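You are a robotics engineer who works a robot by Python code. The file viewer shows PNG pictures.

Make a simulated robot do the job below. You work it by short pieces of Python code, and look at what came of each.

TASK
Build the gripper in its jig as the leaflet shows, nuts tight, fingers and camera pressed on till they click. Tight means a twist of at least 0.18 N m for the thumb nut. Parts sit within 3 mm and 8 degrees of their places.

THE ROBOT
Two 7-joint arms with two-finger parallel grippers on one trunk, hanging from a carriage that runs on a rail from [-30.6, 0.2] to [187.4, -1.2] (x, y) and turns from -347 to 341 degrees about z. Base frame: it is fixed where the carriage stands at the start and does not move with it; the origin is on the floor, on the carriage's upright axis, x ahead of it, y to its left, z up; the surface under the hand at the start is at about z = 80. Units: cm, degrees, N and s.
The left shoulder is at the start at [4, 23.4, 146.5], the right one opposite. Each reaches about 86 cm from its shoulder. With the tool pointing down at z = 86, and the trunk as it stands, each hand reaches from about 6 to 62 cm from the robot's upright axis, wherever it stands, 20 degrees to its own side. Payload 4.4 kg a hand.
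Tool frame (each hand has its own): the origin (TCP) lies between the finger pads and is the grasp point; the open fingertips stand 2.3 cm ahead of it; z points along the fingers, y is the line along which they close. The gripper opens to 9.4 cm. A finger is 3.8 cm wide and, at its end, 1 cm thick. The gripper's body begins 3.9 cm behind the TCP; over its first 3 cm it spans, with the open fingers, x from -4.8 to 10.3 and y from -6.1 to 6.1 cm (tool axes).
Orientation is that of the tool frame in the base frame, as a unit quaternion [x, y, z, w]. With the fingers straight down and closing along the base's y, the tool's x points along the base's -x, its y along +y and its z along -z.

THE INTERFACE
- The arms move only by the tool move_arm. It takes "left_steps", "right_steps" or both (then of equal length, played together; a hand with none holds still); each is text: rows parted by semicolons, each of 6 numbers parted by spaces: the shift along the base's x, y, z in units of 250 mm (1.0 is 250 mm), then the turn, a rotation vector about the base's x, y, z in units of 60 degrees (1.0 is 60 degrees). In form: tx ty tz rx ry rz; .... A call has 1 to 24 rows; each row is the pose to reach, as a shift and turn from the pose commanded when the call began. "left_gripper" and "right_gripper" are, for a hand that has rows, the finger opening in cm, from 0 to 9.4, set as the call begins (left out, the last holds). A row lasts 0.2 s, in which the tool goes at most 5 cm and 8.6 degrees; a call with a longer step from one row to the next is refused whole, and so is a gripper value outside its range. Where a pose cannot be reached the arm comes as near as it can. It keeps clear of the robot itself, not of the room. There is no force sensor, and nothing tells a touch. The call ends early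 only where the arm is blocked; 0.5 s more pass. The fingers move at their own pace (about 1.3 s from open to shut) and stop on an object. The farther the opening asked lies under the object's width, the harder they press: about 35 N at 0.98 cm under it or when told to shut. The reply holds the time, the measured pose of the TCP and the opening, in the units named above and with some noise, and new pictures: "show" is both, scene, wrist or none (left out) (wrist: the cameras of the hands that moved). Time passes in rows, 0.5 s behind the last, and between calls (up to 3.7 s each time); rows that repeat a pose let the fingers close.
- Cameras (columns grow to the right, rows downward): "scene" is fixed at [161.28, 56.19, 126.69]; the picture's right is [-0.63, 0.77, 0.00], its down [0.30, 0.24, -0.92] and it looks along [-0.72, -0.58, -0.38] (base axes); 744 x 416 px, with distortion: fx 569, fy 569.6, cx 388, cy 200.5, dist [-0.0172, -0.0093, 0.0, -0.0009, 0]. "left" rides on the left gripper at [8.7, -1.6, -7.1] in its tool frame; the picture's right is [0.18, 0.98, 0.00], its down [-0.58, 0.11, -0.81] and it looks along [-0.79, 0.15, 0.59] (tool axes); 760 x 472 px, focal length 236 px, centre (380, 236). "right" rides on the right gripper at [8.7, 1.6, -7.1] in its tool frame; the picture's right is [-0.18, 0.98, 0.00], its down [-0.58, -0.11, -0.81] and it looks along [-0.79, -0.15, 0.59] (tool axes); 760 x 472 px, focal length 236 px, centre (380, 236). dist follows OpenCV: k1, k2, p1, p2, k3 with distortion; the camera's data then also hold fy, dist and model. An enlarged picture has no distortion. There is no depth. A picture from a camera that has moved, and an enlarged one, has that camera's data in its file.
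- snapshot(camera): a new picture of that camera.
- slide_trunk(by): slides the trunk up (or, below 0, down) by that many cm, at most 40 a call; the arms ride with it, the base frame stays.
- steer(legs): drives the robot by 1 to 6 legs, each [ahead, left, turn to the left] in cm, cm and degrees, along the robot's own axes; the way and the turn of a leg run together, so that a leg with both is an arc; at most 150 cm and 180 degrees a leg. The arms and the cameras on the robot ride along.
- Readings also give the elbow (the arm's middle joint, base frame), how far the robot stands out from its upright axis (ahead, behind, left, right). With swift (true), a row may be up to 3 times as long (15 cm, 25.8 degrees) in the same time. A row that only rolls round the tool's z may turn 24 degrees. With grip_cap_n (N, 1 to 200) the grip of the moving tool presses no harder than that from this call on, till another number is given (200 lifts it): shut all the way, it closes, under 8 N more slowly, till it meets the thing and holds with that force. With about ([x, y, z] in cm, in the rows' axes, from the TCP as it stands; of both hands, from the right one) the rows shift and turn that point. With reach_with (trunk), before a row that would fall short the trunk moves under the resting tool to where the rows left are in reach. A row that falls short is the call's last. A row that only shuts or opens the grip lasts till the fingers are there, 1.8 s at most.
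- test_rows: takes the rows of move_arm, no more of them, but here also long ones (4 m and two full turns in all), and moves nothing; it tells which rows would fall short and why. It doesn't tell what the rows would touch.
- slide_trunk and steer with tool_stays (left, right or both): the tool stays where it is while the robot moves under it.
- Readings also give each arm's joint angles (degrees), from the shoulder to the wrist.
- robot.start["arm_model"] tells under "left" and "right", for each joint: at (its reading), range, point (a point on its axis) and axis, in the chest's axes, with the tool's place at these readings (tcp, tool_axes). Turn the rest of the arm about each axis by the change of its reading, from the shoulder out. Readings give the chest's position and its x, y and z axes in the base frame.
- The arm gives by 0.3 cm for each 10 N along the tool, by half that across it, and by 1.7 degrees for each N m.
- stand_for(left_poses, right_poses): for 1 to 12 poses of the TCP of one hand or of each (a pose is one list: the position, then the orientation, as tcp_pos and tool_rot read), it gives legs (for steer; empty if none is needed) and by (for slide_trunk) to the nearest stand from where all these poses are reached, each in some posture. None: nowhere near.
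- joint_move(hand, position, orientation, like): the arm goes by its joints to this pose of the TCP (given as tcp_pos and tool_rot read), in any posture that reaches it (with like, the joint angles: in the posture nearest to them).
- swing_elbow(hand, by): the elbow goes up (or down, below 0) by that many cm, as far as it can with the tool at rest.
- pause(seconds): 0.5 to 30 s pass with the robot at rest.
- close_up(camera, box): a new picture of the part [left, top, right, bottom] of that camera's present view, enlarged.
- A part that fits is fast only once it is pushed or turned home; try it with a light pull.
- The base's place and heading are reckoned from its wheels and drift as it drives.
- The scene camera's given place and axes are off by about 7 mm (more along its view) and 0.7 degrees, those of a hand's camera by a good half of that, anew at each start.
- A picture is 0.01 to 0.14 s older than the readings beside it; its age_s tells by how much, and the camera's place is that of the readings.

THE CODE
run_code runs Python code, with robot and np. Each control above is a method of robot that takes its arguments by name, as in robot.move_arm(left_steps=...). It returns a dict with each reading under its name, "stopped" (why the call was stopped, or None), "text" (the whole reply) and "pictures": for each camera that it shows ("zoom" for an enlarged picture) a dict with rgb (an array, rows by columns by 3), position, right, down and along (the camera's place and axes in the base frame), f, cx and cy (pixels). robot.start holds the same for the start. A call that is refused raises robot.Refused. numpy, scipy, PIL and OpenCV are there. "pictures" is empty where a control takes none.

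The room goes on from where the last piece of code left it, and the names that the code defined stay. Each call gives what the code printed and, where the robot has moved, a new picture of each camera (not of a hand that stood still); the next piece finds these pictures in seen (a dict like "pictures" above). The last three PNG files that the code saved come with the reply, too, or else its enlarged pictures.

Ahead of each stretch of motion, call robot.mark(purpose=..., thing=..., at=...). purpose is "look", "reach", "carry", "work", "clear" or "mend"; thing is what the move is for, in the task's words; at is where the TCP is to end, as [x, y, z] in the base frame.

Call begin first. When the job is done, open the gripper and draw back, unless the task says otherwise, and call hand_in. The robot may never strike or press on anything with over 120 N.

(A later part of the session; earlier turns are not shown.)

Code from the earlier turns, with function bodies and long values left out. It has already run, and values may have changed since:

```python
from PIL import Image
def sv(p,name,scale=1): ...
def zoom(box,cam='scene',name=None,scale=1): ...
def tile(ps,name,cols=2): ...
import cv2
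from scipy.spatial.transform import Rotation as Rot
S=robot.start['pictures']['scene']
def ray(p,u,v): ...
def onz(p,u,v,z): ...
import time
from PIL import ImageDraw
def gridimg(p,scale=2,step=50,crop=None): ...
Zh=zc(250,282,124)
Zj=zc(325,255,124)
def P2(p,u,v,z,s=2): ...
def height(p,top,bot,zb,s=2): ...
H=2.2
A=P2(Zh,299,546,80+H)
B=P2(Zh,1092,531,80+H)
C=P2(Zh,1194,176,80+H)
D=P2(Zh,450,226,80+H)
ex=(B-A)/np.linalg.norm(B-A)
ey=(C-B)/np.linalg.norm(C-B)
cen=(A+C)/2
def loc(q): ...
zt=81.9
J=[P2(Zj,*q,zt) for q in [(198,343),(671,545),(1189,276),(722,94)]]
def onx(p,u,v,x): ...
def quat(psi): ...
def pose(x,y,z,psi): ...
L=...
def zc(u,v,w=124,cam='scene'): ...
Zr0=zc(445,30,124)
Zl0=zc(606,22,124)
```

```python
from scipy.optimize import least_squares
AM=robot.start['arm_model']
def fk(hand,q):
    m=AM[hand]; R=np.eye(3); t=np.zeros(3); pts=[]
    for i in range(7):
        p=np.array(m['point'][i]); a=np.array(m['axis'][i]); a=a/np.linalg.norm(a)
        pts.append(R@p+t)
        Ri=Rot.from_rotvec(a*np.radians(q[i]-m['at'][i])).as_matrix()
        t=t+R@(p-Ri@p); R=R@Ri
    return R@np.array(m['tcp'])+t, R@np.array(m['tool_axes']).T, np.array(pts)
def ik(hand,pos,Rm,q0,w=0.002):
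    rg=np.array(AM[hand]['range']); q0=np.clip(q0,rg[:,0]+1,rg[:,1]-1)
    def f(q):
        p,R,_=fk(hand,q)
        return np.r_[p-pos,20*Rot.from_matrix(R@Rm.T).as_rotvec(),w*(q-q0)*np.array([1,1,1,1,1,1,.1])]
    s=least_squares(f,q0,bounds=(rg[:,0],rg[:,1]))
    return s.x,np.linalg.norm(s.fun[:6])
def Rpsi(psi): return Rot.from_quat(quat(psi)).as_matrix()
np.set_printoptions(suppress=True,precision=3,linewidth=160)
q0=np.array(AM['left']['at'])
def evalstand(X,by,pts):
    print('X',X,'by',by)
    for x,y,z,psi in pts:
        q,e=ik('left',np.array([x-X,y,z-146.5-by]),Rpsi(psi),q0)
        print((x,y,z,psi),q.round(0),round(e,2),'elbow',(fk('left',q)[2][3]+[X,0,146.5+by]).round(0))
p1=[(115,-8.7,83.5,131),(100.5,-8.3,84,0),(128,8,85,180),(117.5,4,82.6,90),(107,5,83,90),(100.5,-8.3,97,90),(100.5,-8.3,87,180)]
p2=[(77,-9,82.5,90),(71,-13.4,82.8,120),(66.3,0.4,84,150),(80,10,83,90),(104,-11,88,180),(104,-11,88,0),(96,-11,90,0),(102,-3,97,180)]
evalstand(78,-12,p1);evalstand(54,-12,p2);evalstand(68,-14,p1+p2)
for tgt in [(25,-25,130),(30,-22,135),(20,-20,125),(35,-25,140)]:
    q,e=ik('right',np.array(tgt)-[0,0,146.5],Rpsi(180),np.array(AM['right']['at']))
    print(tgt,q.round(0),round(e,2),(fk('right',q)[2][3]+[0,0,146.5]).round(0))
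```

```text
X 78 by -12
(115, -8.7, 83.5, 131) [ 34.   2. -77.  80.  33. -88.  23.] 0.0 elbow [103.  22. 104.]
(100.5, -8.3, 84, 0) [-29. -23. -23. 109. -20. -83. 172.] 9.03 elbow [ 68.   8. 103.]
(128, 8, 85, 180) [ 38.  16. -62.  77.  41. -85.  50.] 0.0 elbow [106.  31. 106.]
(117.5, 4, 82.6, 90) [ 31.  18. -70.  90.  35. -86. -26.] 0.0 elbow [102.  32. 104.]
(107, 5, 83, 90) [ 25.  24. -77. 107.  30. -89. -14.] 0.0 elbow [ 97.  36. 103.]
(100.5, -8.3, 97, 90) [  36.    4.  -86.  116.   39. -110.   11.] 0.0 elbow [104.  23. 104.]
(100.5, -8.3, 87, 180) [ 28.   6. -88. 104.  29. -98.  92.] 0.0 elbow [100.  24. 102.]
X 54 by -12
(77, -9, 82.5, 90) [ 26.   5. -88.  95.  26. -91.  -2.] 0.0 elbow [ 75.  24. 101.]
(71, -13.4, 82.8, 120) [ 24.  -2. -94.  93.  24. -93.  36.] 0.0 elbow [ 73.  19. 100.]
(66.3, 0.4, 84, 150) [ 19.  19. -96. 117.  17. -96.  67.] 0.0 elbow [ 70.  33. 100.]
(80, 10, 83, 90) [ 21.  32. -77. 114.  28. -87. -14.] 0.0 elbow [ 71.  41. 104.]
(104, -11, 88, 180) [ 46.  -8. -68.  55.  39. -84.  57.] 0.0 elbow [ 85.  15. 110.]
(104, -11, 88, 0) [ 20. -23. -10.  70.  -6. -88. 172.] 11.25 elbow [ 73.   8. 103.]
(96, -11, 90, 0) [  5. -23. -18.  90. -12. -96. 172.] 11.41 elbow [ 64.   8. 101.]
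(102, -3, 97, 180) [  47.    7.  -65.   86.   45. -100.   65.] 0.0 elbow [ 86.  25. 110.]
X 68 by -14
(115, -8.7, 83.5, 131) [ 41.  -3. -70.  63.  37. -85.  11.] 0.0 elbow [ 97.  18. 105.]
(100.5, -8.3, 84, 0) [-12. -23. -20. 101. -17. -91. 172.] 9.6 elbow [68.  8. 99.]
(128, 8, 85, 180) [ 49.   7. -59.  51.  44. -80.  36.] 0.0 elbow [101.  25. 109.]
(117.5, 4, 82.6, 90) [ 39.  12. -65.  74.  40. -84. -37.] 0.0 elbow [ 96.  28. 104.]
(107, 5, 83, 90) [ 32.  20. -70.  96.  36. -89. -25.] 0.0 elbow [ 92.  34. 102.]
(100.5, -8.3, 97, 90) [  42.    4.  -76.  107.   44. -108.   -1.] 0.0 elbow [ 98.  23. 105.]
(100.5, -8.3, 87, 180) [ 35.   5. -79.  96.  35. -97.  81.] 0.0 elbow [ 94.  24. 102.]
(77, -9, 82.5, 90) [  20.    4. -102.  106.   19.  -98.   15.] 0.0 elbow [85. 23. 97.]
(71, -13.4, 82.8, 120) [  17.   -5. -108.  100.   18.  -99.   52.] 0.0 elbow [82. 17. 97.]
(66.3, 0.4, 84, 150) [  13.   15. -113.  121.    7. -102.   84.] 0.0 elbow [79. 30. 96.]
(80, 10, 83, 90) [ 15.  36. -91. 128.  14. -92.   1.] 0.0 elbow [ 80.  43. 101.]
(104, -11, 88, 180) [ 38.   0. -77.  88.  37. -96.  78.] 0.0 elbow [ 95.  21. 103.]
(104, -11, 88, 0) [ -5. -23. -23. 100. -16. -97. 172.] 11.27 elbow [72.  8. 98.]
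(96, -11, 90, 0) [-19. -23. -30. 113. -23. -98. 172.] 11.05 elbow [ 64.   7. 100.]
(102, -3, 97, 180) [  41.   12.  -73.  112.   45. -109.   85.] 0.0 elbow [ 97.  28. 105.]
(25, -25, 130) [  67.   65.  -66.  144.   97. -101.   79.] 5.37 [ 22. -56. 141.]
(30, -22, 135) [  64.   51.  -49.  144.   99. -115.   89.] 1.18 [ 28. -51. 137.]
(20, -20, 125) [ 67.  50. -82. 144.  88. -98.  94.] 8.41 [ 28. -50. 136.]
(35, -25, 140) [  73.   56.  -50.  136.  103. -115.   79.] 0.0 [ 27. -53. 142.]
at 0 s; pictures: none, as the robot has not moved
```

```python
cmd={'left':[np.array([49.47,16.35,114.1]),Rpsi(180)],'right':[np.array([47.16,-23.13,107.87]),Rpsi(180)]}
def rowstr(hand,poses):
    p0,R0=cmd[hand]; out=[]
    for p,R in poses:
        d=(np.array(p)-p0)/25; rv=np.degrees(Rot.from_matrix(R@R0.T).as_rotvec())/60
        out.append(' '.join('%.6f'%v for v in np.r_[d,rv]))
    return '; '.join(out)
seq=[(115,-8.7,95,131),(115,-8.7,83.5,131),(100.5,-8.3,92,60),(100.5,-8.3,84,0),(115,0,92,90),(128,8,85,180),(102,-8.3,87,90),(117.5,4,82.6,90),(102,-5,87,90),(77,-9,82.5,0),(100,-8,92,90),(71,-13.4,82.8,120),(96,-11,88,180),(66.3,0.4,84,150),(100,-8,92,90)]
for X,by in [(68,-14),(72,-10),(70,-12)]:
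    r=robot.test_rows(left_steps=rowstr('left',[(np.array([x-X,y,z-by]),Rpsi(s)) for x,y,z,s in seq])); print(X,by,r['text'])
for tgt,psi in [((66,-25,129),180),((66,-25,129),330),((60,-25,130),330),((62,-23,128),330)]:
    q,e=ik('right',np.array(tgt)-[0,0,146.5],Rpsi(psi),np.array(AM['right']['at'])*[1,1,1,1,1,1,-3])
    print(tgt,q.round(0),round(e,2),(fk('right',q)[2][3]+[0,0,146.5]).round(0))
    r=robot.test_rows(right_steps=rowstr('right',[((np.array(tgt)+cmd['right'][0])/2,Rpsi((180+psi)/2)),(np.array(tgt),Rpsi(psi))])); print(r['text'])
r=robot.snapshot(camera='right'); sv(r['pictures']['right'],'a.png',2)
zoom([0,0,400,300],'scene','b.png',2)
```

```text
68 -14 every row is in reach
72 -10 every row is in reach
70 -12 every row is in reach
(66, -25, 129) [  64.   21.  -36.   66.   47. -115.   24.] 0.0 [ 37. -35. 133.]
every row is in reach
(66, -25, 129) [  64.   21.  -36.   66.   47. -115. -126.] 0.0 [ 37. -35. 133.]
every row is in reach
(60, -25, 130) [  64.   32.  -46.   85.   62. -115. -112.] 0.0 [ 35. -41. 134.]
every row is in reach
(62, -23, 128) [  62.   26.  -42.   79.   55. -115. -116.] 0.0 [ 36. -38. 132.]
every row is in reach
at 0 s; pictures: scene, a.png, b.png
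```

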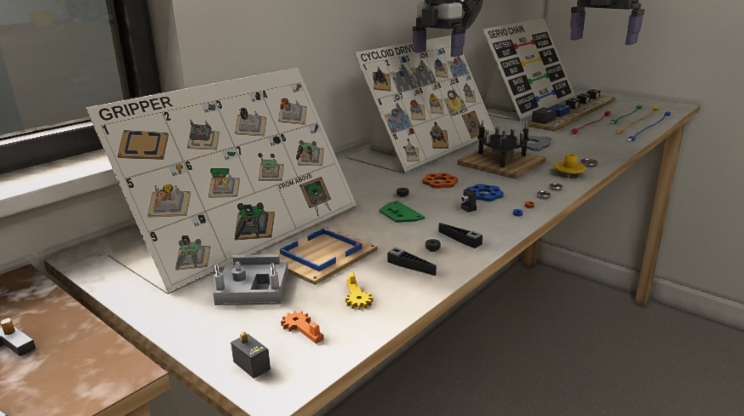

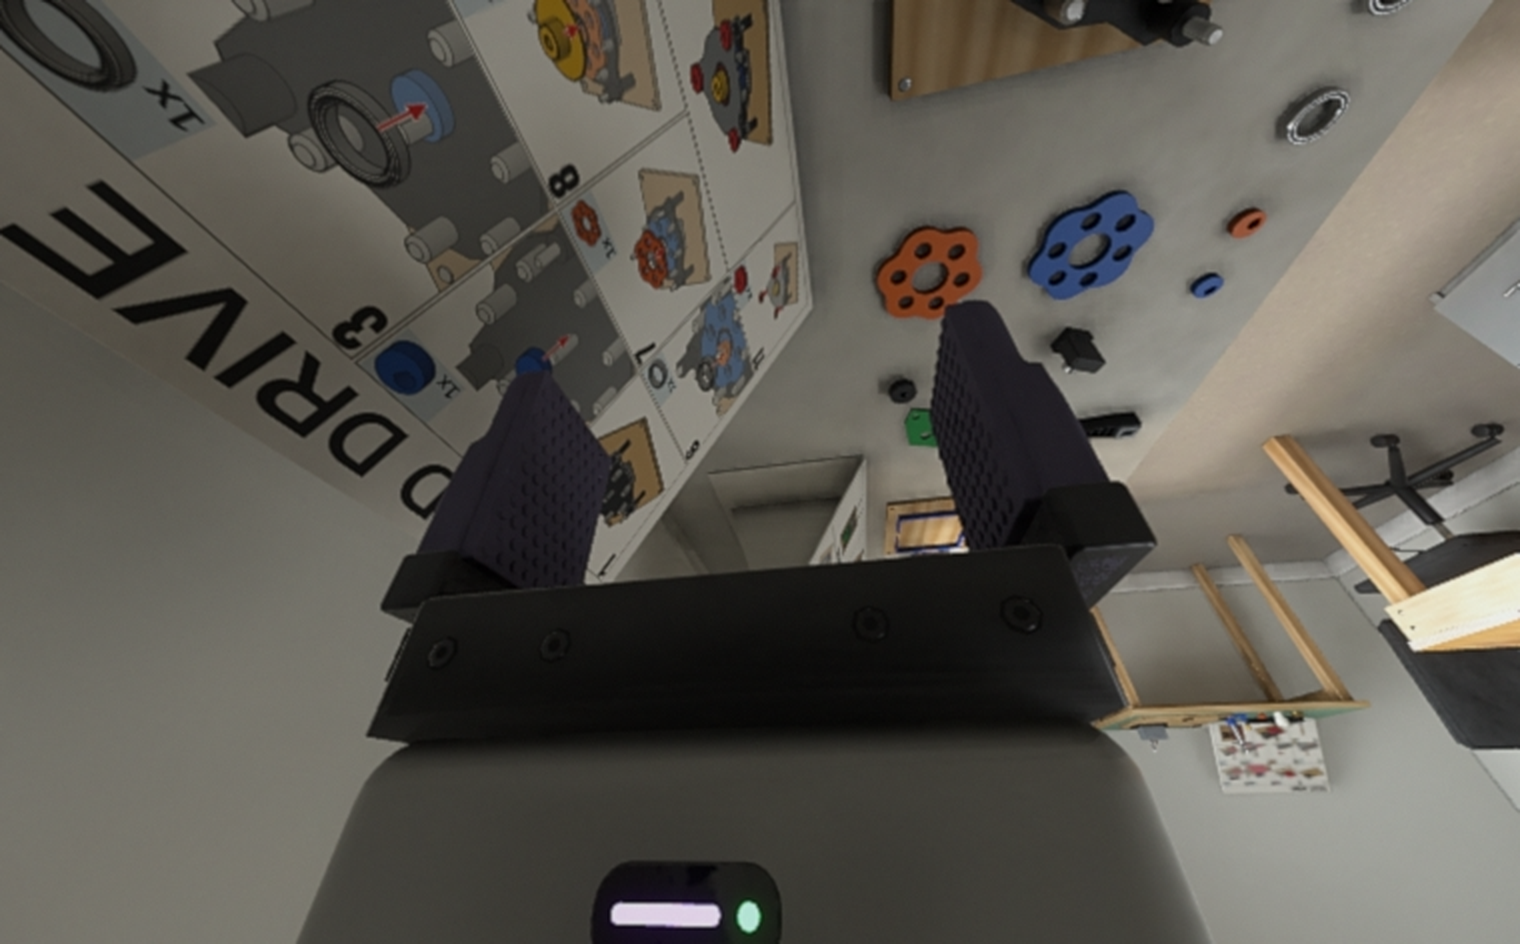

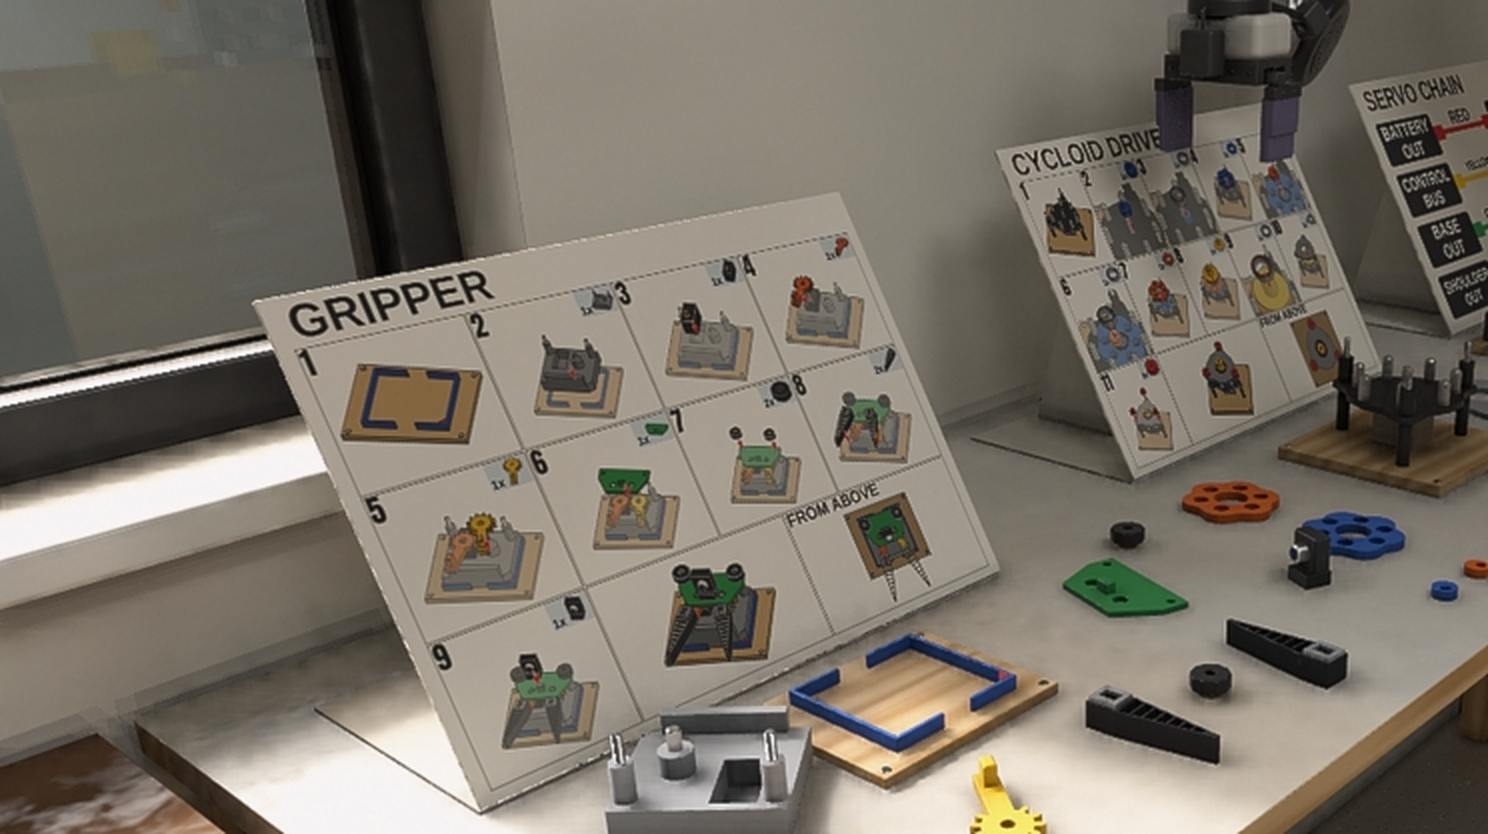

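```python
from scipy.spatial.transform import Slerp
LOG=[]
def psi_of(R): return np.degrees(np.arctan2(R[1,0],R[0,0]))
def asR(a): return Rpsi(a) if np.isscalar(a) else np.array(a)
def plan(hand,wps,vmax=4.0,wmax=8.2,ease=True,smooth=0,start=None):
    """wps: list of (pos, psi or R); dense path, rounded corners, sampled in rows"""
    p0,R0=start if start else cmd[hand]
    P=[p0]+[np.array(w[0],float) for w in wps]; Rs=[R0]+[asR(w[1]) for w in wps]
    dp=[P[0]];dR=[Rs[0]]
    for i in range(len(P)-1):
        rv=Rot.from_matrix(Rs[i+1]@Rs[i].T).as_rotvec()
        c=max(np.linalg.norm(P[i+1]-P[i])/vmax,np.degrees(np.linalg.norm(rv))/wmax)
        n=max(2,int(c*40))
        for k in range(1,n+1):
            dp.append(P[i]+(P[i+1]-P[i])*k/n); dR.append(Rot.from_rotvec(rv*k/n).as_matrix()@Rs[i])
    dp=np.array(dp); rr=Rot.from_matrix(np.array(dR))
    ds=np.maximum(np.linalg.norm(np.diff(dp,axis=0),axis=1)/vmax,np.degrees((rr[1:]*rr[:-1].inv()).magnitude())/wmax)
    s=np.r_[0,np.cumsum(ds+1e-9)]; T=s[-1]
    if ease and T>1.0:
        n=int(np.ceil(T+1.0)); w=np.ones(n); w[0]=.6; w[-1]=.4
    else:
        n=max(1,int(np.ceil(T-1e-6))); w=np.ones(n)
    ss=np.clip(np.cumsum(w)/w.sum()*T,0,T)
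    sl=Slerp(s,rr)
    return [(np.array([np.interp(x,s,dp[:,j]) for j in range(3)]),sl(x).as_matrix()) for x in ss]
last={}
def report(r,hand='left'):
    p=np.array(r[hand+'_tcp_pos']); R=Rot.from_quat(r[hand+'_tool_rot']).as_matrix()
    e=np.degrees(Rot.from_matrix(R@cmd[hand][1].T).as_rotvec())
    print('t',r['time'],hand,'tcp',p,'psi %.1f'%psi_of(R),'err',(p-cmd[hand][0]).round(2),'rot',e.round(2),'gap',r[hand+'_finger_gap'],'q',r[hand+'_joint angles'],'chest z',r['chest position'][2],'STOP '+str(r['stopped']) if r['stopped'] else '')
def run(rows,hand='left',grip=None,quiet=False,**kw):
    r=None
    for i in range(0,len(rows),24):
        ch=rows[i:i+24]; a={hand+'_steps':rowstr(hand,ch)}
        if grip is not None and i==0: a[hand+'_gripper']=grip
        r=robot.move_arm(**a,**kw); cmd[hand]=[ch[-1][0].copy(),ch[-1][1].copy()]
        last['r']=r; LOG.append((hand,cmd[hand][0].copy(),cmd[hand][1].copy(),{k:v for k,v in r.items() if k!='pictures'}))
        if not quiet or r['stopped']: report(r,hand)
        if r['stopped']: print(r['text']); break
    return r
def go(wps,hand='left',grip=None,vmax=4.0,wmax=8.2,ease=True,**kw):
    return run(plan(hand,wps,vmax,wmax,ease),hand,grip,**kw)
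robot.mark(purpose='clear',thing='idle right arm, up and clear of the leaflet',at=[66,-22,127])
r=go([((57,-22.5,118),255),((66,-22,127),330)],'right')
print(r['text'])
```

```text
t 1.2 right tcp [ 48.67 -22.91 109.3 ] psi -168.6 err [-17.33  -0.91 -17.7 ] rot [  -0.18   -0.1  -138.64] gap 9.41 q [25.4, 25.8, -28.6, 101.3, 35.8, -110.2, 21.4] chest z 146.54 STOP stopped in row 4 (right hand): the arm was blocked; the commanded pose is now the measured one
time: 1.2
left_tcp_pos: [49.49, 16.4, 114.05]
left_tool_rot: [0.0, 1.0, -0.001, 0.0]
left_finger_gap: 9.39
left_joint angles: [44.4, 31.3, -53.5, 102.6, 54.0, -104.3, 54.0]
left_elbow: [28.65, 40.77, 124.09]
right_tcp_pos: [48.67, -22.91, 109.3]
right_tool_rot: [-0.099, 0.995, -0.001, -0.001]
right_finger_gap: 9.41
right_joint angles: [25.4, 25.8, -28.6, 101.3, 35.8, -110.2, 21.4]
right_elbow: [21.14, -38.4, 116.59]
right joints allow a turn about the tool's z of: [160.0, -210.0]
trunk travel left (down, up): [-68.2, 8.8]
robot x, y, heading: [-0.1, 0.34, -0.0]
stands out: [54.9, 9.4, 48.9, 46.3]
chest position: [-0.06, -0.02, 146.54]
chest axes: [[1.0, 0.0, -0.0001], [0.0, 1.0, 0.0003], [0.0001, -0.0003, 1.0]]
stopped in row 4 (right hand): the arm was blocked; the commanded pose is now the measured one
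time: 1.2
left_tcp_pos: [49.49, 16.4, 114.05]
left_tool_rot: [0.0, 1.0, -0.001, 0.0]
left_finger_gap: 9.39
left_joint angles: [44.4, 31.3, -53.5, 102.6, 54.0, -104.3, 54.0]
left_elbow: [28.65, 40.77, 124.09]
right_tcp_pos: [48.67, -22.91, 109.3]
right_tool_rot: [-0.099, 0.995, -0.001, -0.001]
right_finger_gap: 9.41
right_joint angles: [25.4, 25.8, -28.6, 101.3, 35.8, -110.2, 21.4]
right_elbow: [21.14, -38.4, 116.59]
right joints allow a turn about the tool's z of: [160.0, -210.0]
trunk travel left (down, up): [-68.2, 8.8]
robot x, y, heading: [-0.1, 0.34, -0.0]
stands out: [54.9, 9.4, 48.9, 46.3]
chest position: [-0.06, -0.02, 146.54]
chest axes: [[1.0, 0.0, -0.0001], [0.0, 1.0, 0.0003], [0.0001, -0.0003, 1.0]]
stopped in row 4 (right hand): the arm was blocked; the commanded pose is now the measured one
at 1 s; pictures: scene, right
```

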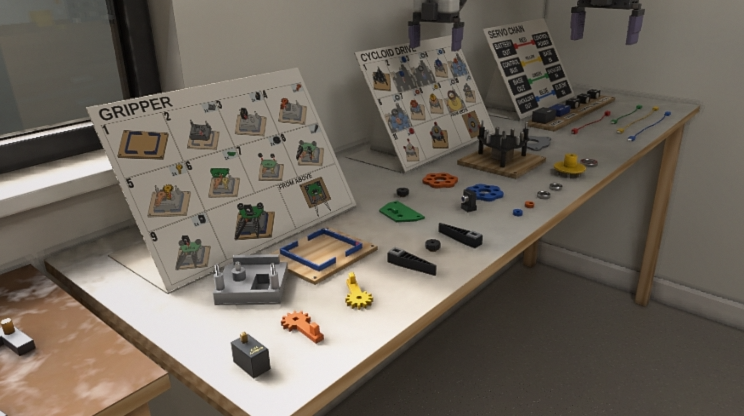

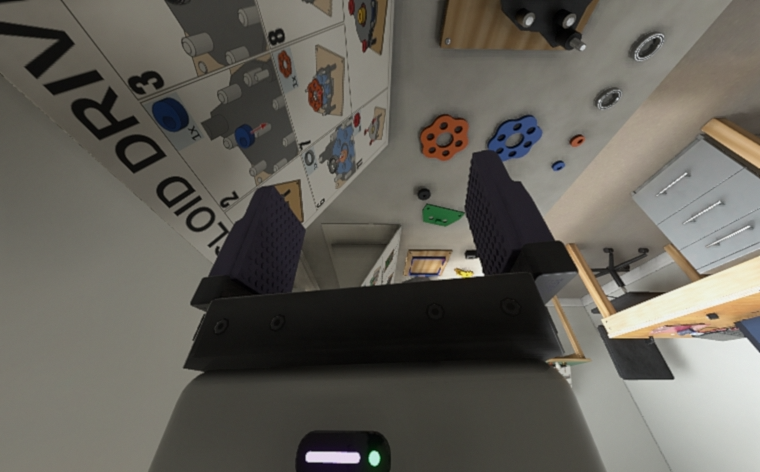

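```python
def sync(r,hand):
    cmd[hand]=[np.array(r[hand+'_tcp_pos'],float),Rot.from_quat(r[hand+'_tool_rot']).as_matrix()]
def run(rows,hand='left',grip=None,quiet=False,**kw):
    r=None
    for i in range(0,len(rows),24):
        ch=rows[i:i+24]; a={hand+'_steps':rowstr(hand,ch)}
        if grip is not None and i==0: a[hand+'_gripper']=grip
        r=robot.move_arm(**a,**kw); cmd[hand]=[ch[-1][0].copy(),ch[-1][1].copy()]
        last['r']=r; LOG.append((hand,cmd[hand][0].copy(),cmd[hand][1].copy(),{k:v for k,v in r.items() if k!='pictures'}))
        if not quiet or r['stopped']: report(r,hand)
        if r['stopped']:
            sync(r,hand); raise RuntimeError('stopped: '+str(r['stopped']))
    return r
sync(r,'right')
def Rpitch(a,psi=190): return Rot.from_euler('y',-a,degrees=True).as_matrix()@Rpsi(psi)
def tcp_for(w,R): return np.array(w)+16.2*R[:,2]
Ra=Rpitch(22); Rb=Rpitch(42)
rows=plan('right',[(tcp_for((60,-13,131),Ra),Ra)],vmax=3.5)
Sh=np.array([4,-23.43,146.5])
for p,R in rows+plan('right',[(tcp_for((64,-15,162),Rb),Rb)],start=rows[-1]):
    w=p-16.2*R[:,2]; d=np.linalg.norm(w-Sh); a=(37.6**2-32.7**2+d*d)/(2*d); rad=np.sqrt(37.6**2-a*a); u=(w-Sh)/d
    print(w.round(1),'elbow y at swivel 45/60/90',[(Sh[1]+a*u[1]-rad*np.sin(np.radians(s))).round(1) for s in (45,60,90)])
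print(robot.test_rows(right_steps=rowstr('right',rows+[(tcp_for((64,-15,162),Rb),Rb)]))['text'])
robot.mark(purpose='mend',thing='idle right arm, away from the wall',at=[float(v) for v in rows[-1][0]])
r=run(rows,'right'); print(r['right_elbow'],r['stands out'])
```

```text
[ 49.7 -22.  126.1] elbow y at swivel 45/60/90 [np.float64(-40.0), np.float64(-43.9), np.float64(-47.2)]
[ 51.2 -20.6 127. ] elbow y at swivel 45/60/90 [np.float64(-38.8), np.float64(-42.6), np.float64(-45.8)]
[ 52.8 -19.2 127.8] elbow y at swivel 45/60/90 [np.float64(-37.5), np.float64(-41.2), np.float64(-44.4)]
[ 54.5 -17.8 128.6] elbow y at swivel 45/60/90 [np.float64(-36.2), np.float64(-39.8), np.float64(-42.8)]
[ 56.1 -16.4 129.4] elbow y at swivel 45/60/90 [np.float64(-34.8), np.float64(-38.3), np.float64(-41.2)]
[ 57.7 -15.  130.1] elbow y at swivel 45/60/90 [np.float64(-33.4), np.float64(-36.6), np.float64(-39.4)]
[ 59.3 -13.6 130.7] elbow y at swivel 45/60/90 [np.float64(-31.8), np.float64(-34.9), np.float64(-37.5)]
[ 60. -13. 131.] elbow y at swivel 45/60/90 [np.float64(-31.1), np.float64(-34.2), np.float64(-36.7)]
[ 60.2 -13.1 133.1] elbow y at swivel 45/60/90 [np.float64(-31.4), np.float64(-34.4), np.float64(-37.0)]
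[ 60.6 -13.4 136.6] elbow y at swivel 45/60/90 [np.float64(-31.7), np.float64(-34.8), np.float64(-37.4)]
[ 61.1 -13.6 140.1] elbow y at swivel 45/60/90 [np.float64(-31.9), np.float64(-35.0), np.float64(-37.6)]
[ 61.5 -13.8 143.6] elbow y at swivel 45/60/90 [np.float64(-31.9), np.float64(-35.0), np.float64(-37.7)]
[ 61.9 -14.  147.1] elbow y at swivel 45/60/90 [np.float64(-31.9), np.float64(-35.0), np.float64(-37.5)]
[ 62.4 -14.2 150.5] elbow y at swivel 45/60/90 [np.float64(-31.7), np.float64(-34.7), np.float64(-37.3)]
[ 62.8 -14.5 153.9] elbow y at swivel 45/60/90 [np.float64(-31.4), np.float64(-34.4), np.float64(-36.8)]
[ 63.3 -14.7 157.3] elbow y at swivel 45/60/90 [np.float64(-31.0), np.float64(-33.8), np.float64(-36.1)]
[ 63.8 -14.9 160.7] elbow y at swivel 45/60/90 [np.float64(-30.4), np.float64(-33.1), np.float64(-35.3)]
[ 64. -15. 162.] elbow y at swivel 45/60/90 [np.float64(-30.2), np.float64(-32.7), np.float64(-34.8)]
every row is in reach
t 3.1 right tcp [ 66.14 -13.12 115.92] psi -169.1 err [ 0.07 -0.12 -0.06] rot [-0.16 -0.    0.02] gap 9.41 q [46.9, 11.8, -37.6, 75.9, 23.7, -89.9, 21.9] chest z 146.54 
[32.42, -29.28, 122.88] [69.6, 9.4, 48.9, 37.2]
at 3 s; pictures: scene, right
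```

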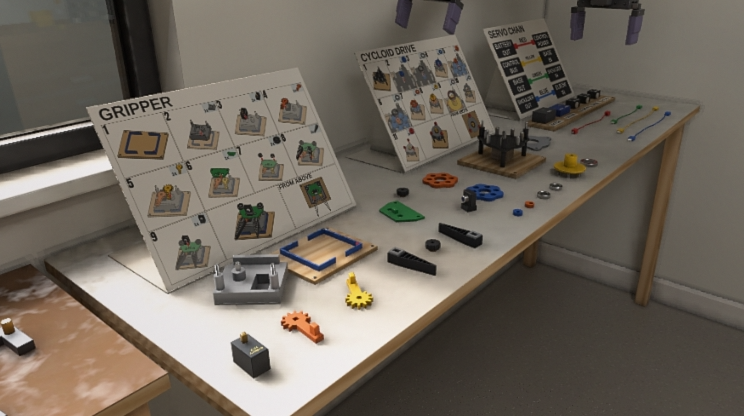

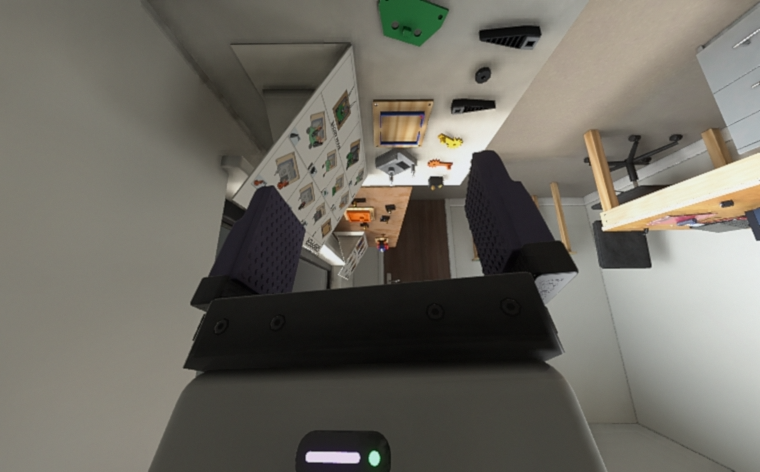

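```python
RV={n:zc(u,v,127,'right') for n,(u,v) in dict(plate=(413,25),jig=(402,123),hous=(410,165),fing=(500,60),gear=(455,135)).items()}
tile(list(RV.values())[:4],'a.png')
robot.mark(purpose='clear',thing='idle right arm, up and clear of the leaflet',at=[float(v) for v in tcp_for((64,-15,162),Rb)])
r=go([(tcp_for((64,-15,162),Rb),Rb)],'right'); print(r['right_elbow'],r['stands out'])
```

```text
t 5.6 right tcp [ 74.78 -15.05 149.88] psi -166.3 err [-0.06 -0.05 -0.08] rot [-0.21  0.21  0.24] gap 9.41 q [79.0, 8.4, -31.9, 64.8, 24.9, -94.1, 14.0] chest z 146.62 
[41.29, -27.44, 142.04] [78.4, 9.4, 48.9, 35.1]
at 6 s; pictures: scene, right, a.png
```

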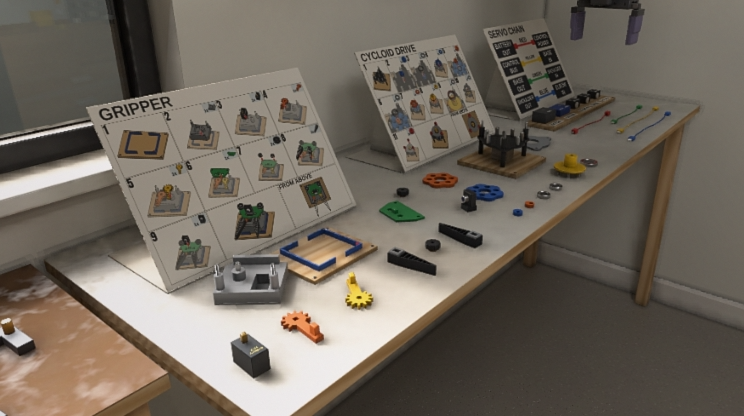

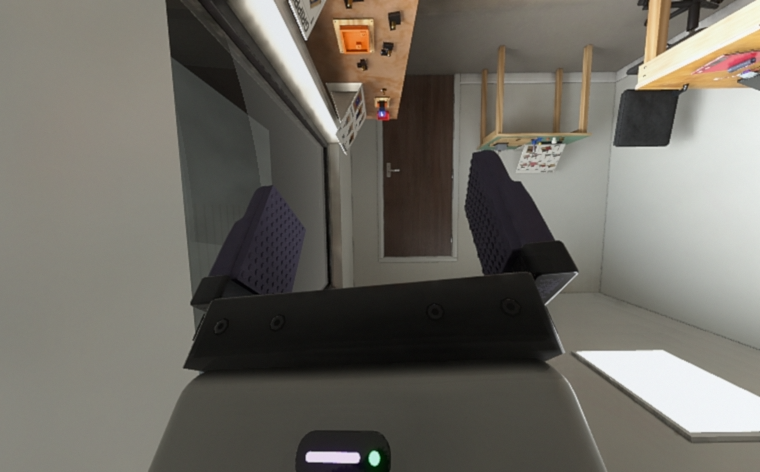

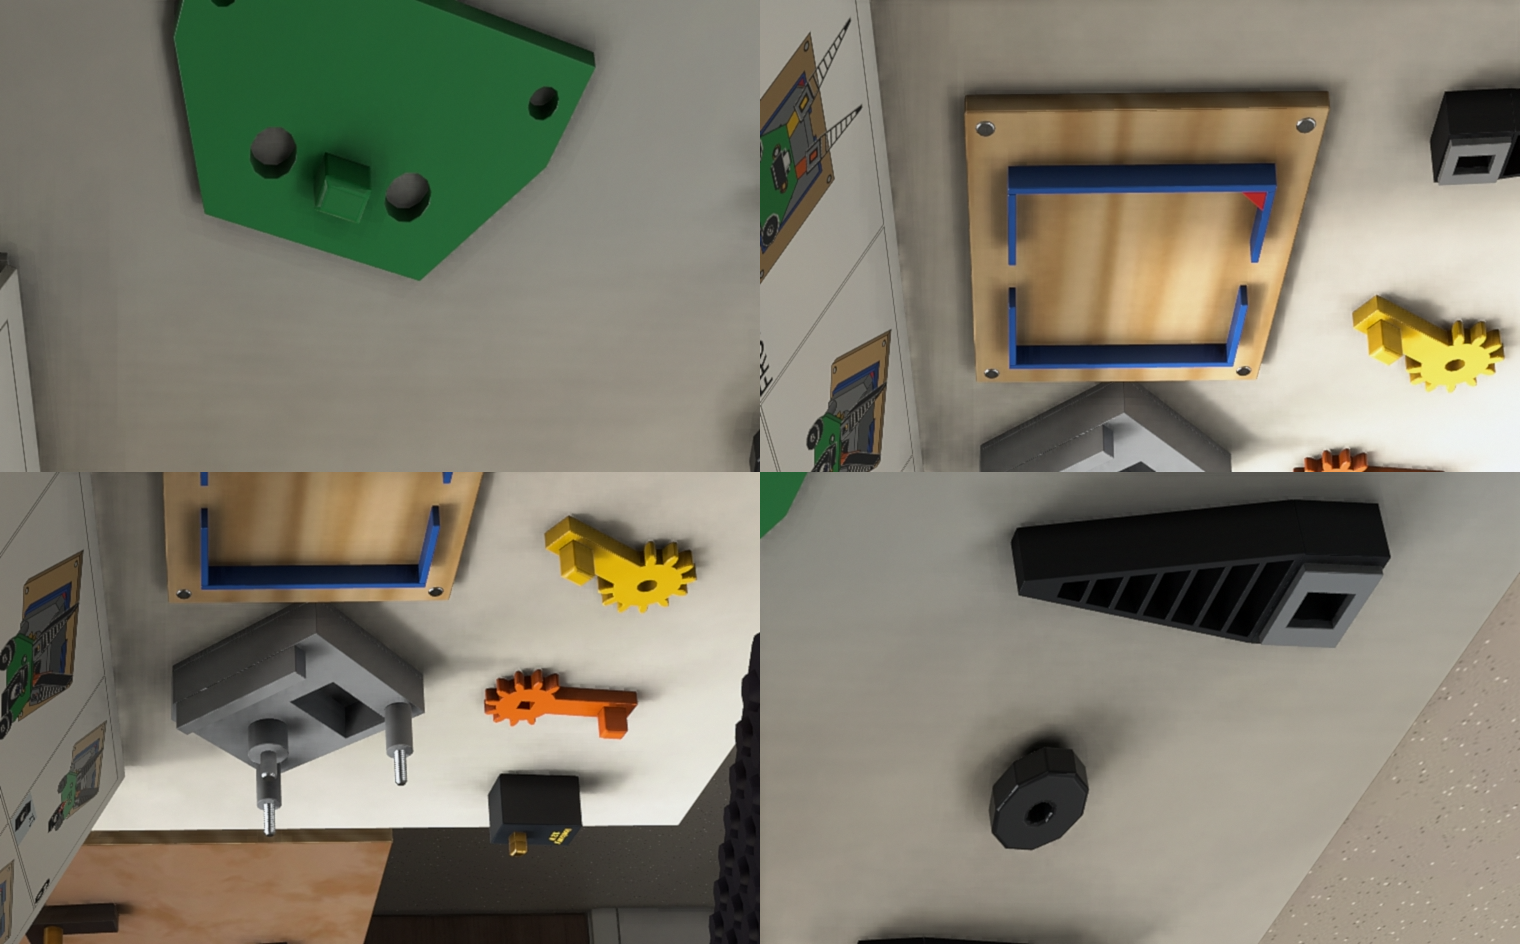

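```python
robot.mark(purpose='reach',thing='gripper housing',at=[119.5,16,102])
r=robot.steer(legs=[[70,-0.45,0]]); print(r['text'])
r1=r
if not r['stopped']:
    r=robot.slide_trunk(by=-12); print(r['text'])
```

```text
time: 9.4
left_tcp_pos: [119.06, 16.09, 114.04]
left_tool_rot: [-0.001, 1.0, -0.001, -0.001]
left_finger_gap: 9.39
left_joint angles: [44.4, 31.3, -53.6, 102.5, 53.9, -104.2, 53.9]
left_elbow: [98.01, 40.14, 123.81]
right_tcp_pos: [144.36, -15.24, 149.89]
right_tool_rot: [-0.084, 0.93, -0.032, 0.355]
right_finger_gap: 9.41
right_joint angles: [79.0, 8.4, -32.0, 64.7, 24.9, -94.1, 14.1]
right_elbow: [110.83, -27.63, 142.17]
trunk travel left (down, up): [-68.3, 8.7]
robot x, y, heading: [69.84, -0.62, -0.2]
stands out: [78.4, 9.4, 48.9, 35.0]
chest position: [69.54, -0.36, 146.61]
chest axes: [[1.0, 0.0015, -0.0003], [-0.0015, 1.0, 0.0001], [0.0003, -0.0001, 1.0]]
time: 11.5
left_tcp_pos: [119.12, 16.13, 102.24]
left_tool_rot: [-0.001, 1.0, -0.001, 0.0]
left_finger_gap: 9.39
left_joint angles: [44.4, 31.4, -53.6, 102.5, 53.9, -104.2, 54.0]
left_elbow: [98.48, 40.4, 112.34]
right_tcp_pos: [144.5, -15.34, 137.92]
right_tool_rot: [-0.084, 0.93, -0.031, 0.357]
right_finger_gap: 9.41
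right_joint angles: [79.0, 8.4, -31.9, 64.7, 24.8, -94.0, 14.1]
right_elbow: [110.92, -27.44, 130.04]
trunk travel left (down, up): [-56.3, 20.7]
robot x, y, heading: [69.89, -0.62, -0.2]
stands out: [78.5, 9.4, 48.9, 35.0]
chest position: [69.7, -0.39, 134.77]
chest axes: [[1.0, 0.0015, 0.0001], [-0.0015, 1.0, 0.0], [-0.0001, 0.0, 1.0]]
at 11 s; pictures: scene, right, left
```

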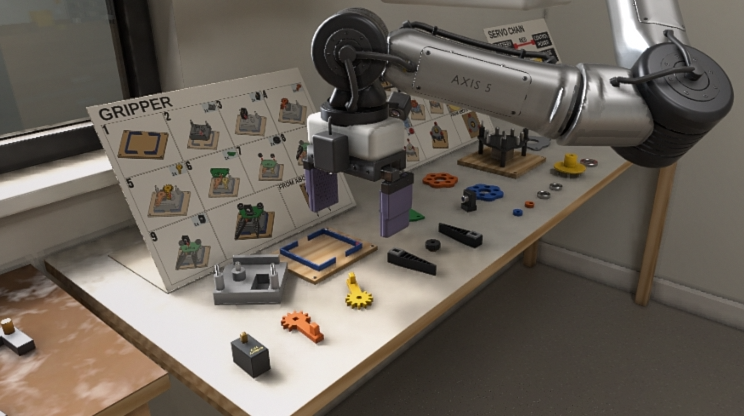

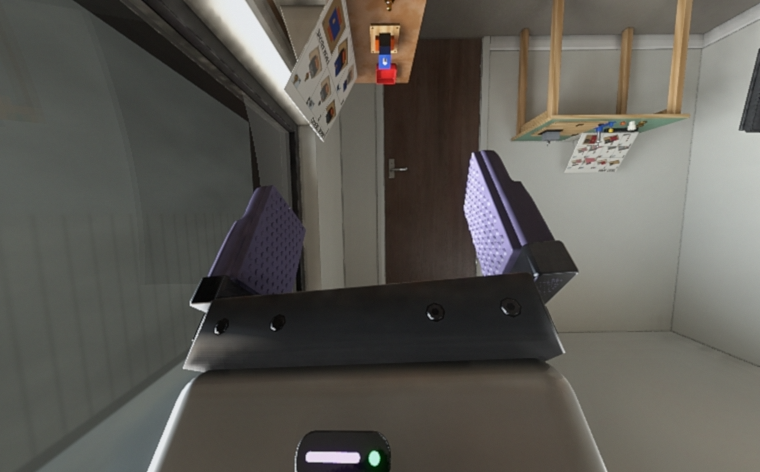

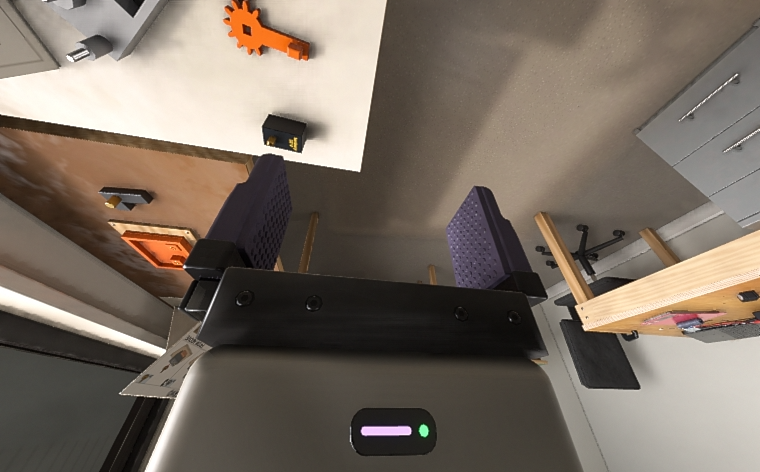

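```python
sync(r,'left')
VIEWS={}
def T_of(p):
    R=np.c_[p['right'],p['down'],p['along']]; U,_,Vt=np.linalg.svd(R); T=np.eye(4); T[:3,:3]=U@Vt; T[:3,3]=p['position']; return T
def mosaic(cam,box,k=6):
    W,Hh=(744,416) if cam=='scene' else (760,472)
    f0,cx0,cy0=(569.,388.,200.5) if cam=='scene' else (235.7,380.,236.)
    x0,y0,x1,y1=max(box[0],0),max(box[1],0),min(box[2],W),min(box[3],Hh)
    tw,th=W/k,Hh/k
    nx=max(1,int(np.ceil((x1-x0-tw)/(tw*.94)-1e-6))+1); ny=max(1,int(np.ceil((y1-y0-th)/(th*.92)-1e-6))+1)
    us=np.linspace(x0+tw/2,x1-tw/2,nx) if nx>1 else [(x0+x1)/2]; vs=np.linspace(y0+th/2,y1-th/2,ny) if ny>1 else [(y0+y1)/2]
    ts=[zc(u,v,tw,cam) for v in vs for u in us]
    f=f0*k
    lo=np.min([[-t['cx']/t['f'],-t['cy']/t['f']] for t in ts],0); hi=np.max([[(t['rgb'].shape[1]-t['cx'])/t['f'],(t['rgb'].shape[0]-t['cy'])/t['f']] for t in ts],0)
    cx,cy=-lo*f; w,h=np.ceil((hi-lo)*f).astype(int)
    acc=np.zeros((h,w,3),np.float32); wt=np.zeros((h,w),np.float32)
    for t in ts:
        s=f/t['f']; M=np.array([[s,0,cx+(0.5-t['cx'])*s-0.5],[0,s,cy+(0.5-t['cy'])*s-0.5]])
        hh,ww=t['rgb'].shape[:2]
        m=np.minimum.outer(np.minimum(np.arange(hh)+.01,hh-1-np.arange(hh)+.01),np.minimum(np.arange(ww)+.01,ww-1-np.arange(ww)+.01)).clip(0,15).astype(np.float32)
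        a=cv2.warpAffine(t['rgb'].astype(np.float32),M,(w,h),flags=cv2.INTER_CUBIC,borderMode=cv2.BORDER_REPLICATE); mm=cv2.warpAffine(m,M,(w,h))
        acc+=a*mm[...,None]; wt+=mm
    rgb=(acc/np.maximum(wt,1e-6)[...,None]).clip(0,255).astype(np.uint8)
    return dict(rgb=rgb,f=f,cx=cx,cy=cy,T=T_of(ts[0]),cam=cam,n=len(ts))
# nominal mount from the start readings
def nominal_mount():
    a=np.array([-0.793,0.1483,0.5909]); 
    Ms=[]
    for rr in (robot.start,):
        Tt=np.eye(4); Tt[:3,:3]=Rot.from_quat(rr['left_tool_rot']).as_matrix(); Tt[:3,3]=rr['left_tcp_pos']
        Ms.append(np.linalg.inv(Tt)@T_of(rr['pictures']['left']))
    return Ms[0]
print(nominal_mount())
t0=time.time()
VIEWS['L1']=mosaic('left',(0,0,560,340),4); print(VIEWS['L1']['n'],time.time()-t0)
VIEWS['S1']=mosaic('scene',(200,100,440,385),6); print(VIEWS['S1']['n'],time.time()-t0)
print(VIEWS['L1']['T']@np.linalg.inv(nominal_mount()), VIEWS['L1']['rgb'].shape,VIEWS['S1']['rgb'].shape)
print(T_of(seen['left'])@np.linalg.inv(nominal_mount()))
sv(VIEWS['L1'],'a.png',0.6); sv(VIEWS['S1'],'b.png',0.6)
```

```text
[[ 0.183 -0.581 -0.793  8.76 ]
 [ 0.983  0.106  0.149 -1.534]
 [-0.003 -0.807  0.591 -7.147]
 [ 0.     0.     0.     1.   ]]
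16 28.782212734222412
10 45.86464786529541
[[ -1.     -0.002   0.001 119.072]
 [ -0.002   1.     -0.003  15.978]
 [ -0.001  -0.003  -1.    102.164]
 [  0.      0.      0.      1.   ]] (1360, 2240, 3) (1714, 1445, 3)
[[ -1.     -0.002   0.001 119.072]
 [ -0.002   1.     -0.003  15.978]
 [ -0.001  -0.003  -1.    102.164]
 [  0.      0.      0.      1.   ]]
at 11 s; pictures: a.png, b.png
```

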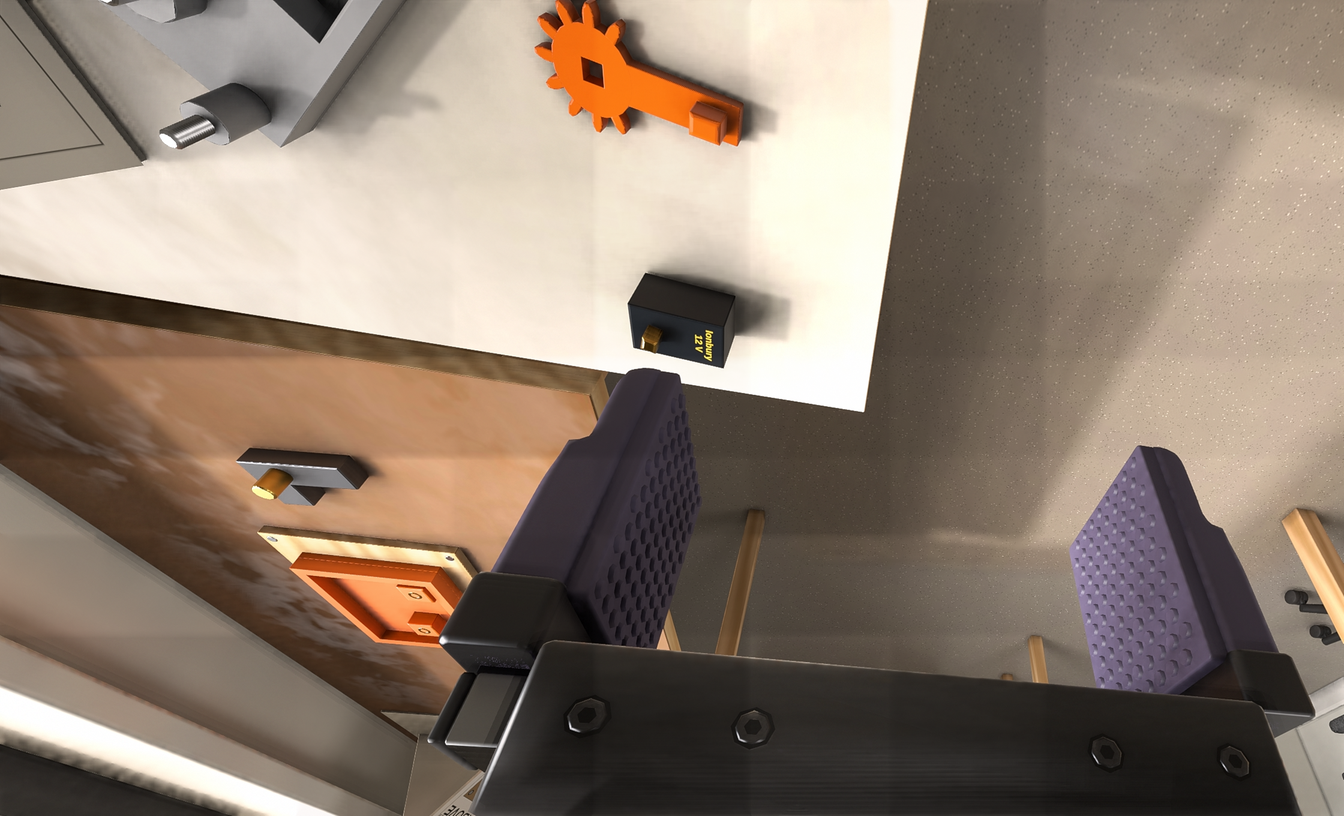

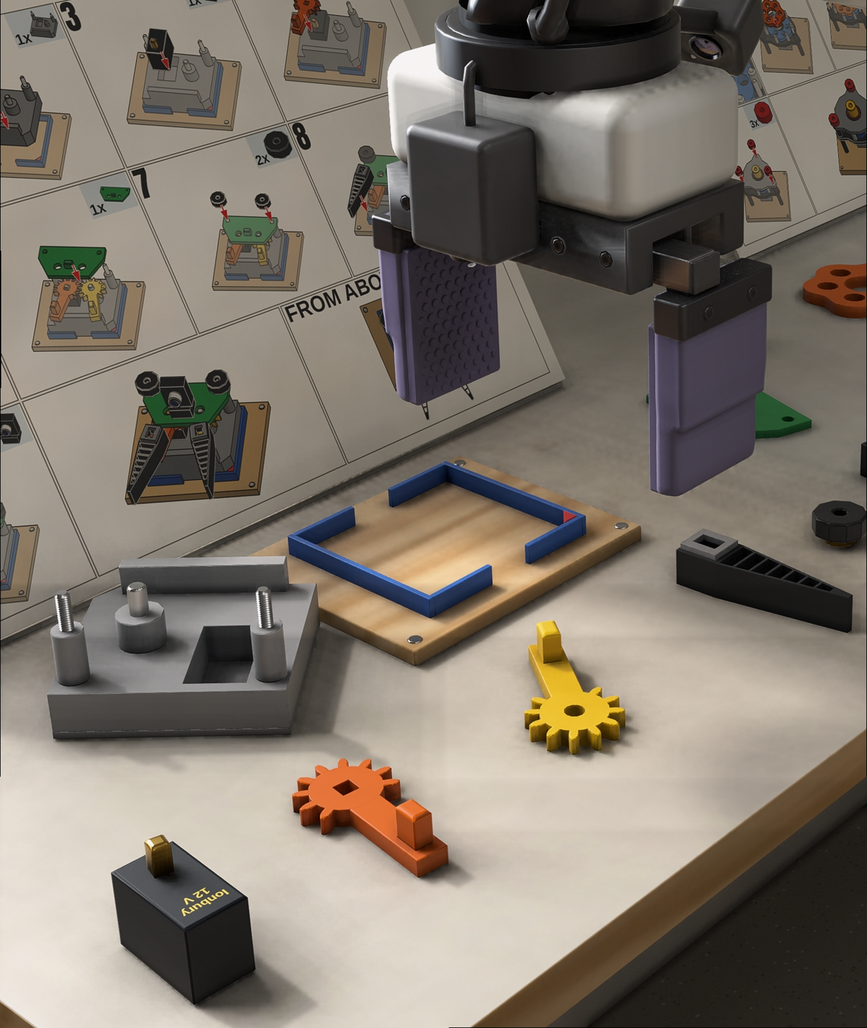

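```python
MN=np.eye(4); 
_r=np.array([0.18315,0.9831,0.0]); _a=np.array([-0.7929,0.1477,0.5911]); _a-=_r*np.dot(_a,_r)/np.dot(_r,_r); _r/=np.linalg.norm(_r); _a/=np.linalg.norm(_a)
MN[:3,:3]=np.c_[_r,np.cross(_a,_r),_a]; MN[:3,3]=[8.71,-1.62,-7.09]
STOPS={}
def T_cmd():
    T=np.eye(4); T[:3,:3]=cmd['left'][1]; T[:3,3]=cmd['left'][0]; return T
def T_read(r):
    T=np.eye(4); T[:3,:3]=Rot.from_quat(r['left_tool_rot']).as_matrix(); T[:3,3]=r['left_tcp_pos']; return T
def note_stop(name,r=None):
    r=r or last['r']
    STOPS[name]=dict(cmd=T_cmd(),read=T_read(r),gap=r['left_finger_gap'],cams=[T_of(robot.snapshot(camera='left')['pictures']['left'])@np.linalg.inv(MN)])
    s=STOPS[name]
    for k,T in (('read',s['read']),('cam',s['cams'][0])):
        print(name,k,(T[:3,3]-s['cmd'][:3,3]).round(3),np.degrees(Rot.from_matrix(T[:3,:3]@s['cmd'][:3,:3].T).as_rotvec()).round(2))
last['r']=r
note_stop('1')
cmd['left']=[np.array([119.1,16.07,102.18]),Rot.from_euler('z',-0.1,degrees=True).as_matrix()@Rpsi(180)]
STOPS['1']['cmd']=T_cmd()
robot.mark(purpose='reach',thing='gripper housing',at=[113.5,4,97])
r=go([((113.5,4,97),131)])
```

```text
1 read [0. 0. 0.] [0. 0. 0.]
1 cam [-0.098 -0.045 -0.014] [ 0.12 -0.04 -0.02]
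t 13.2 left tcp [113.53   3.64  97.08] psi 131.1 err [ 0.03 -0.36  0.08] rot [0.35 0.22 0.07] gap 9.39 q [48.0, 21.1, -72.4, 101.3, 51.9, -97.0, 22.7] chest z 134.74
at 13 s; pictures: scene, left
```

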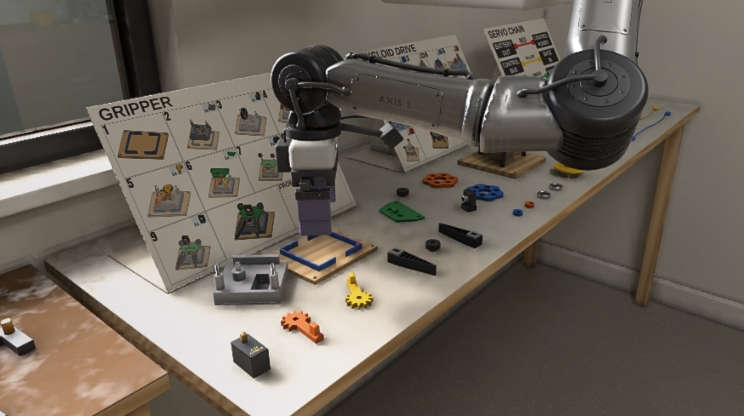

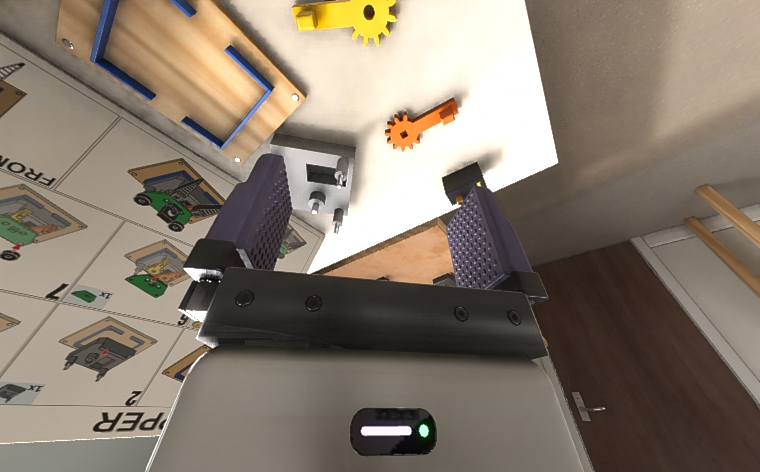

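```python
note_stop('2')
VIEWS['L2']=mosaic('left',(40,0,570,290),5)
VIEWS['S2']=mosaic('scene',(265,120,389,245),6)
def show(v,name,box=None,scale=1.0,draw=None):
    V=VIEWS[v] if isinstance(v,str) else v
    im=V['rgb']; box=box or (0,0,im.shape[1],im.shape[0])
    x0,y0,x1,y1=[int(b) for b in box]
    out=Image.fromarray(im).crop((x0,y0,x1,y1)).resize((int((x1-x0)*scale),int((y1-y0)*scale)),Image.LANCZOS if scale<1 else Image.BICUBIC)
    if draw: draw(ImageDraw.Draw(out),lambda uv:((np.array(uv)-[x0,y0])*scale-0.5))
    if name: out.save(name)
    return out
print(VIEWS['L2']['rgb'].shape,VIEWS['S2']['rgb'].shape)
show('L2','a.png',(0,0,1500,900));show('L2','b.png',(1100,0,2650,1200)); show('S2','c.png',scale=1.5)
```

```text
2 read [ 0.03 -0.36  0.08] [0.35 0.22 0.07]
2 cam [-0.063 -0.301 -0.028] [0.24 0.13 0.17]
(1450, 2650, 3) (752, 745, 3)
at 13 s; pictures: a.png, b.png, c.png
```

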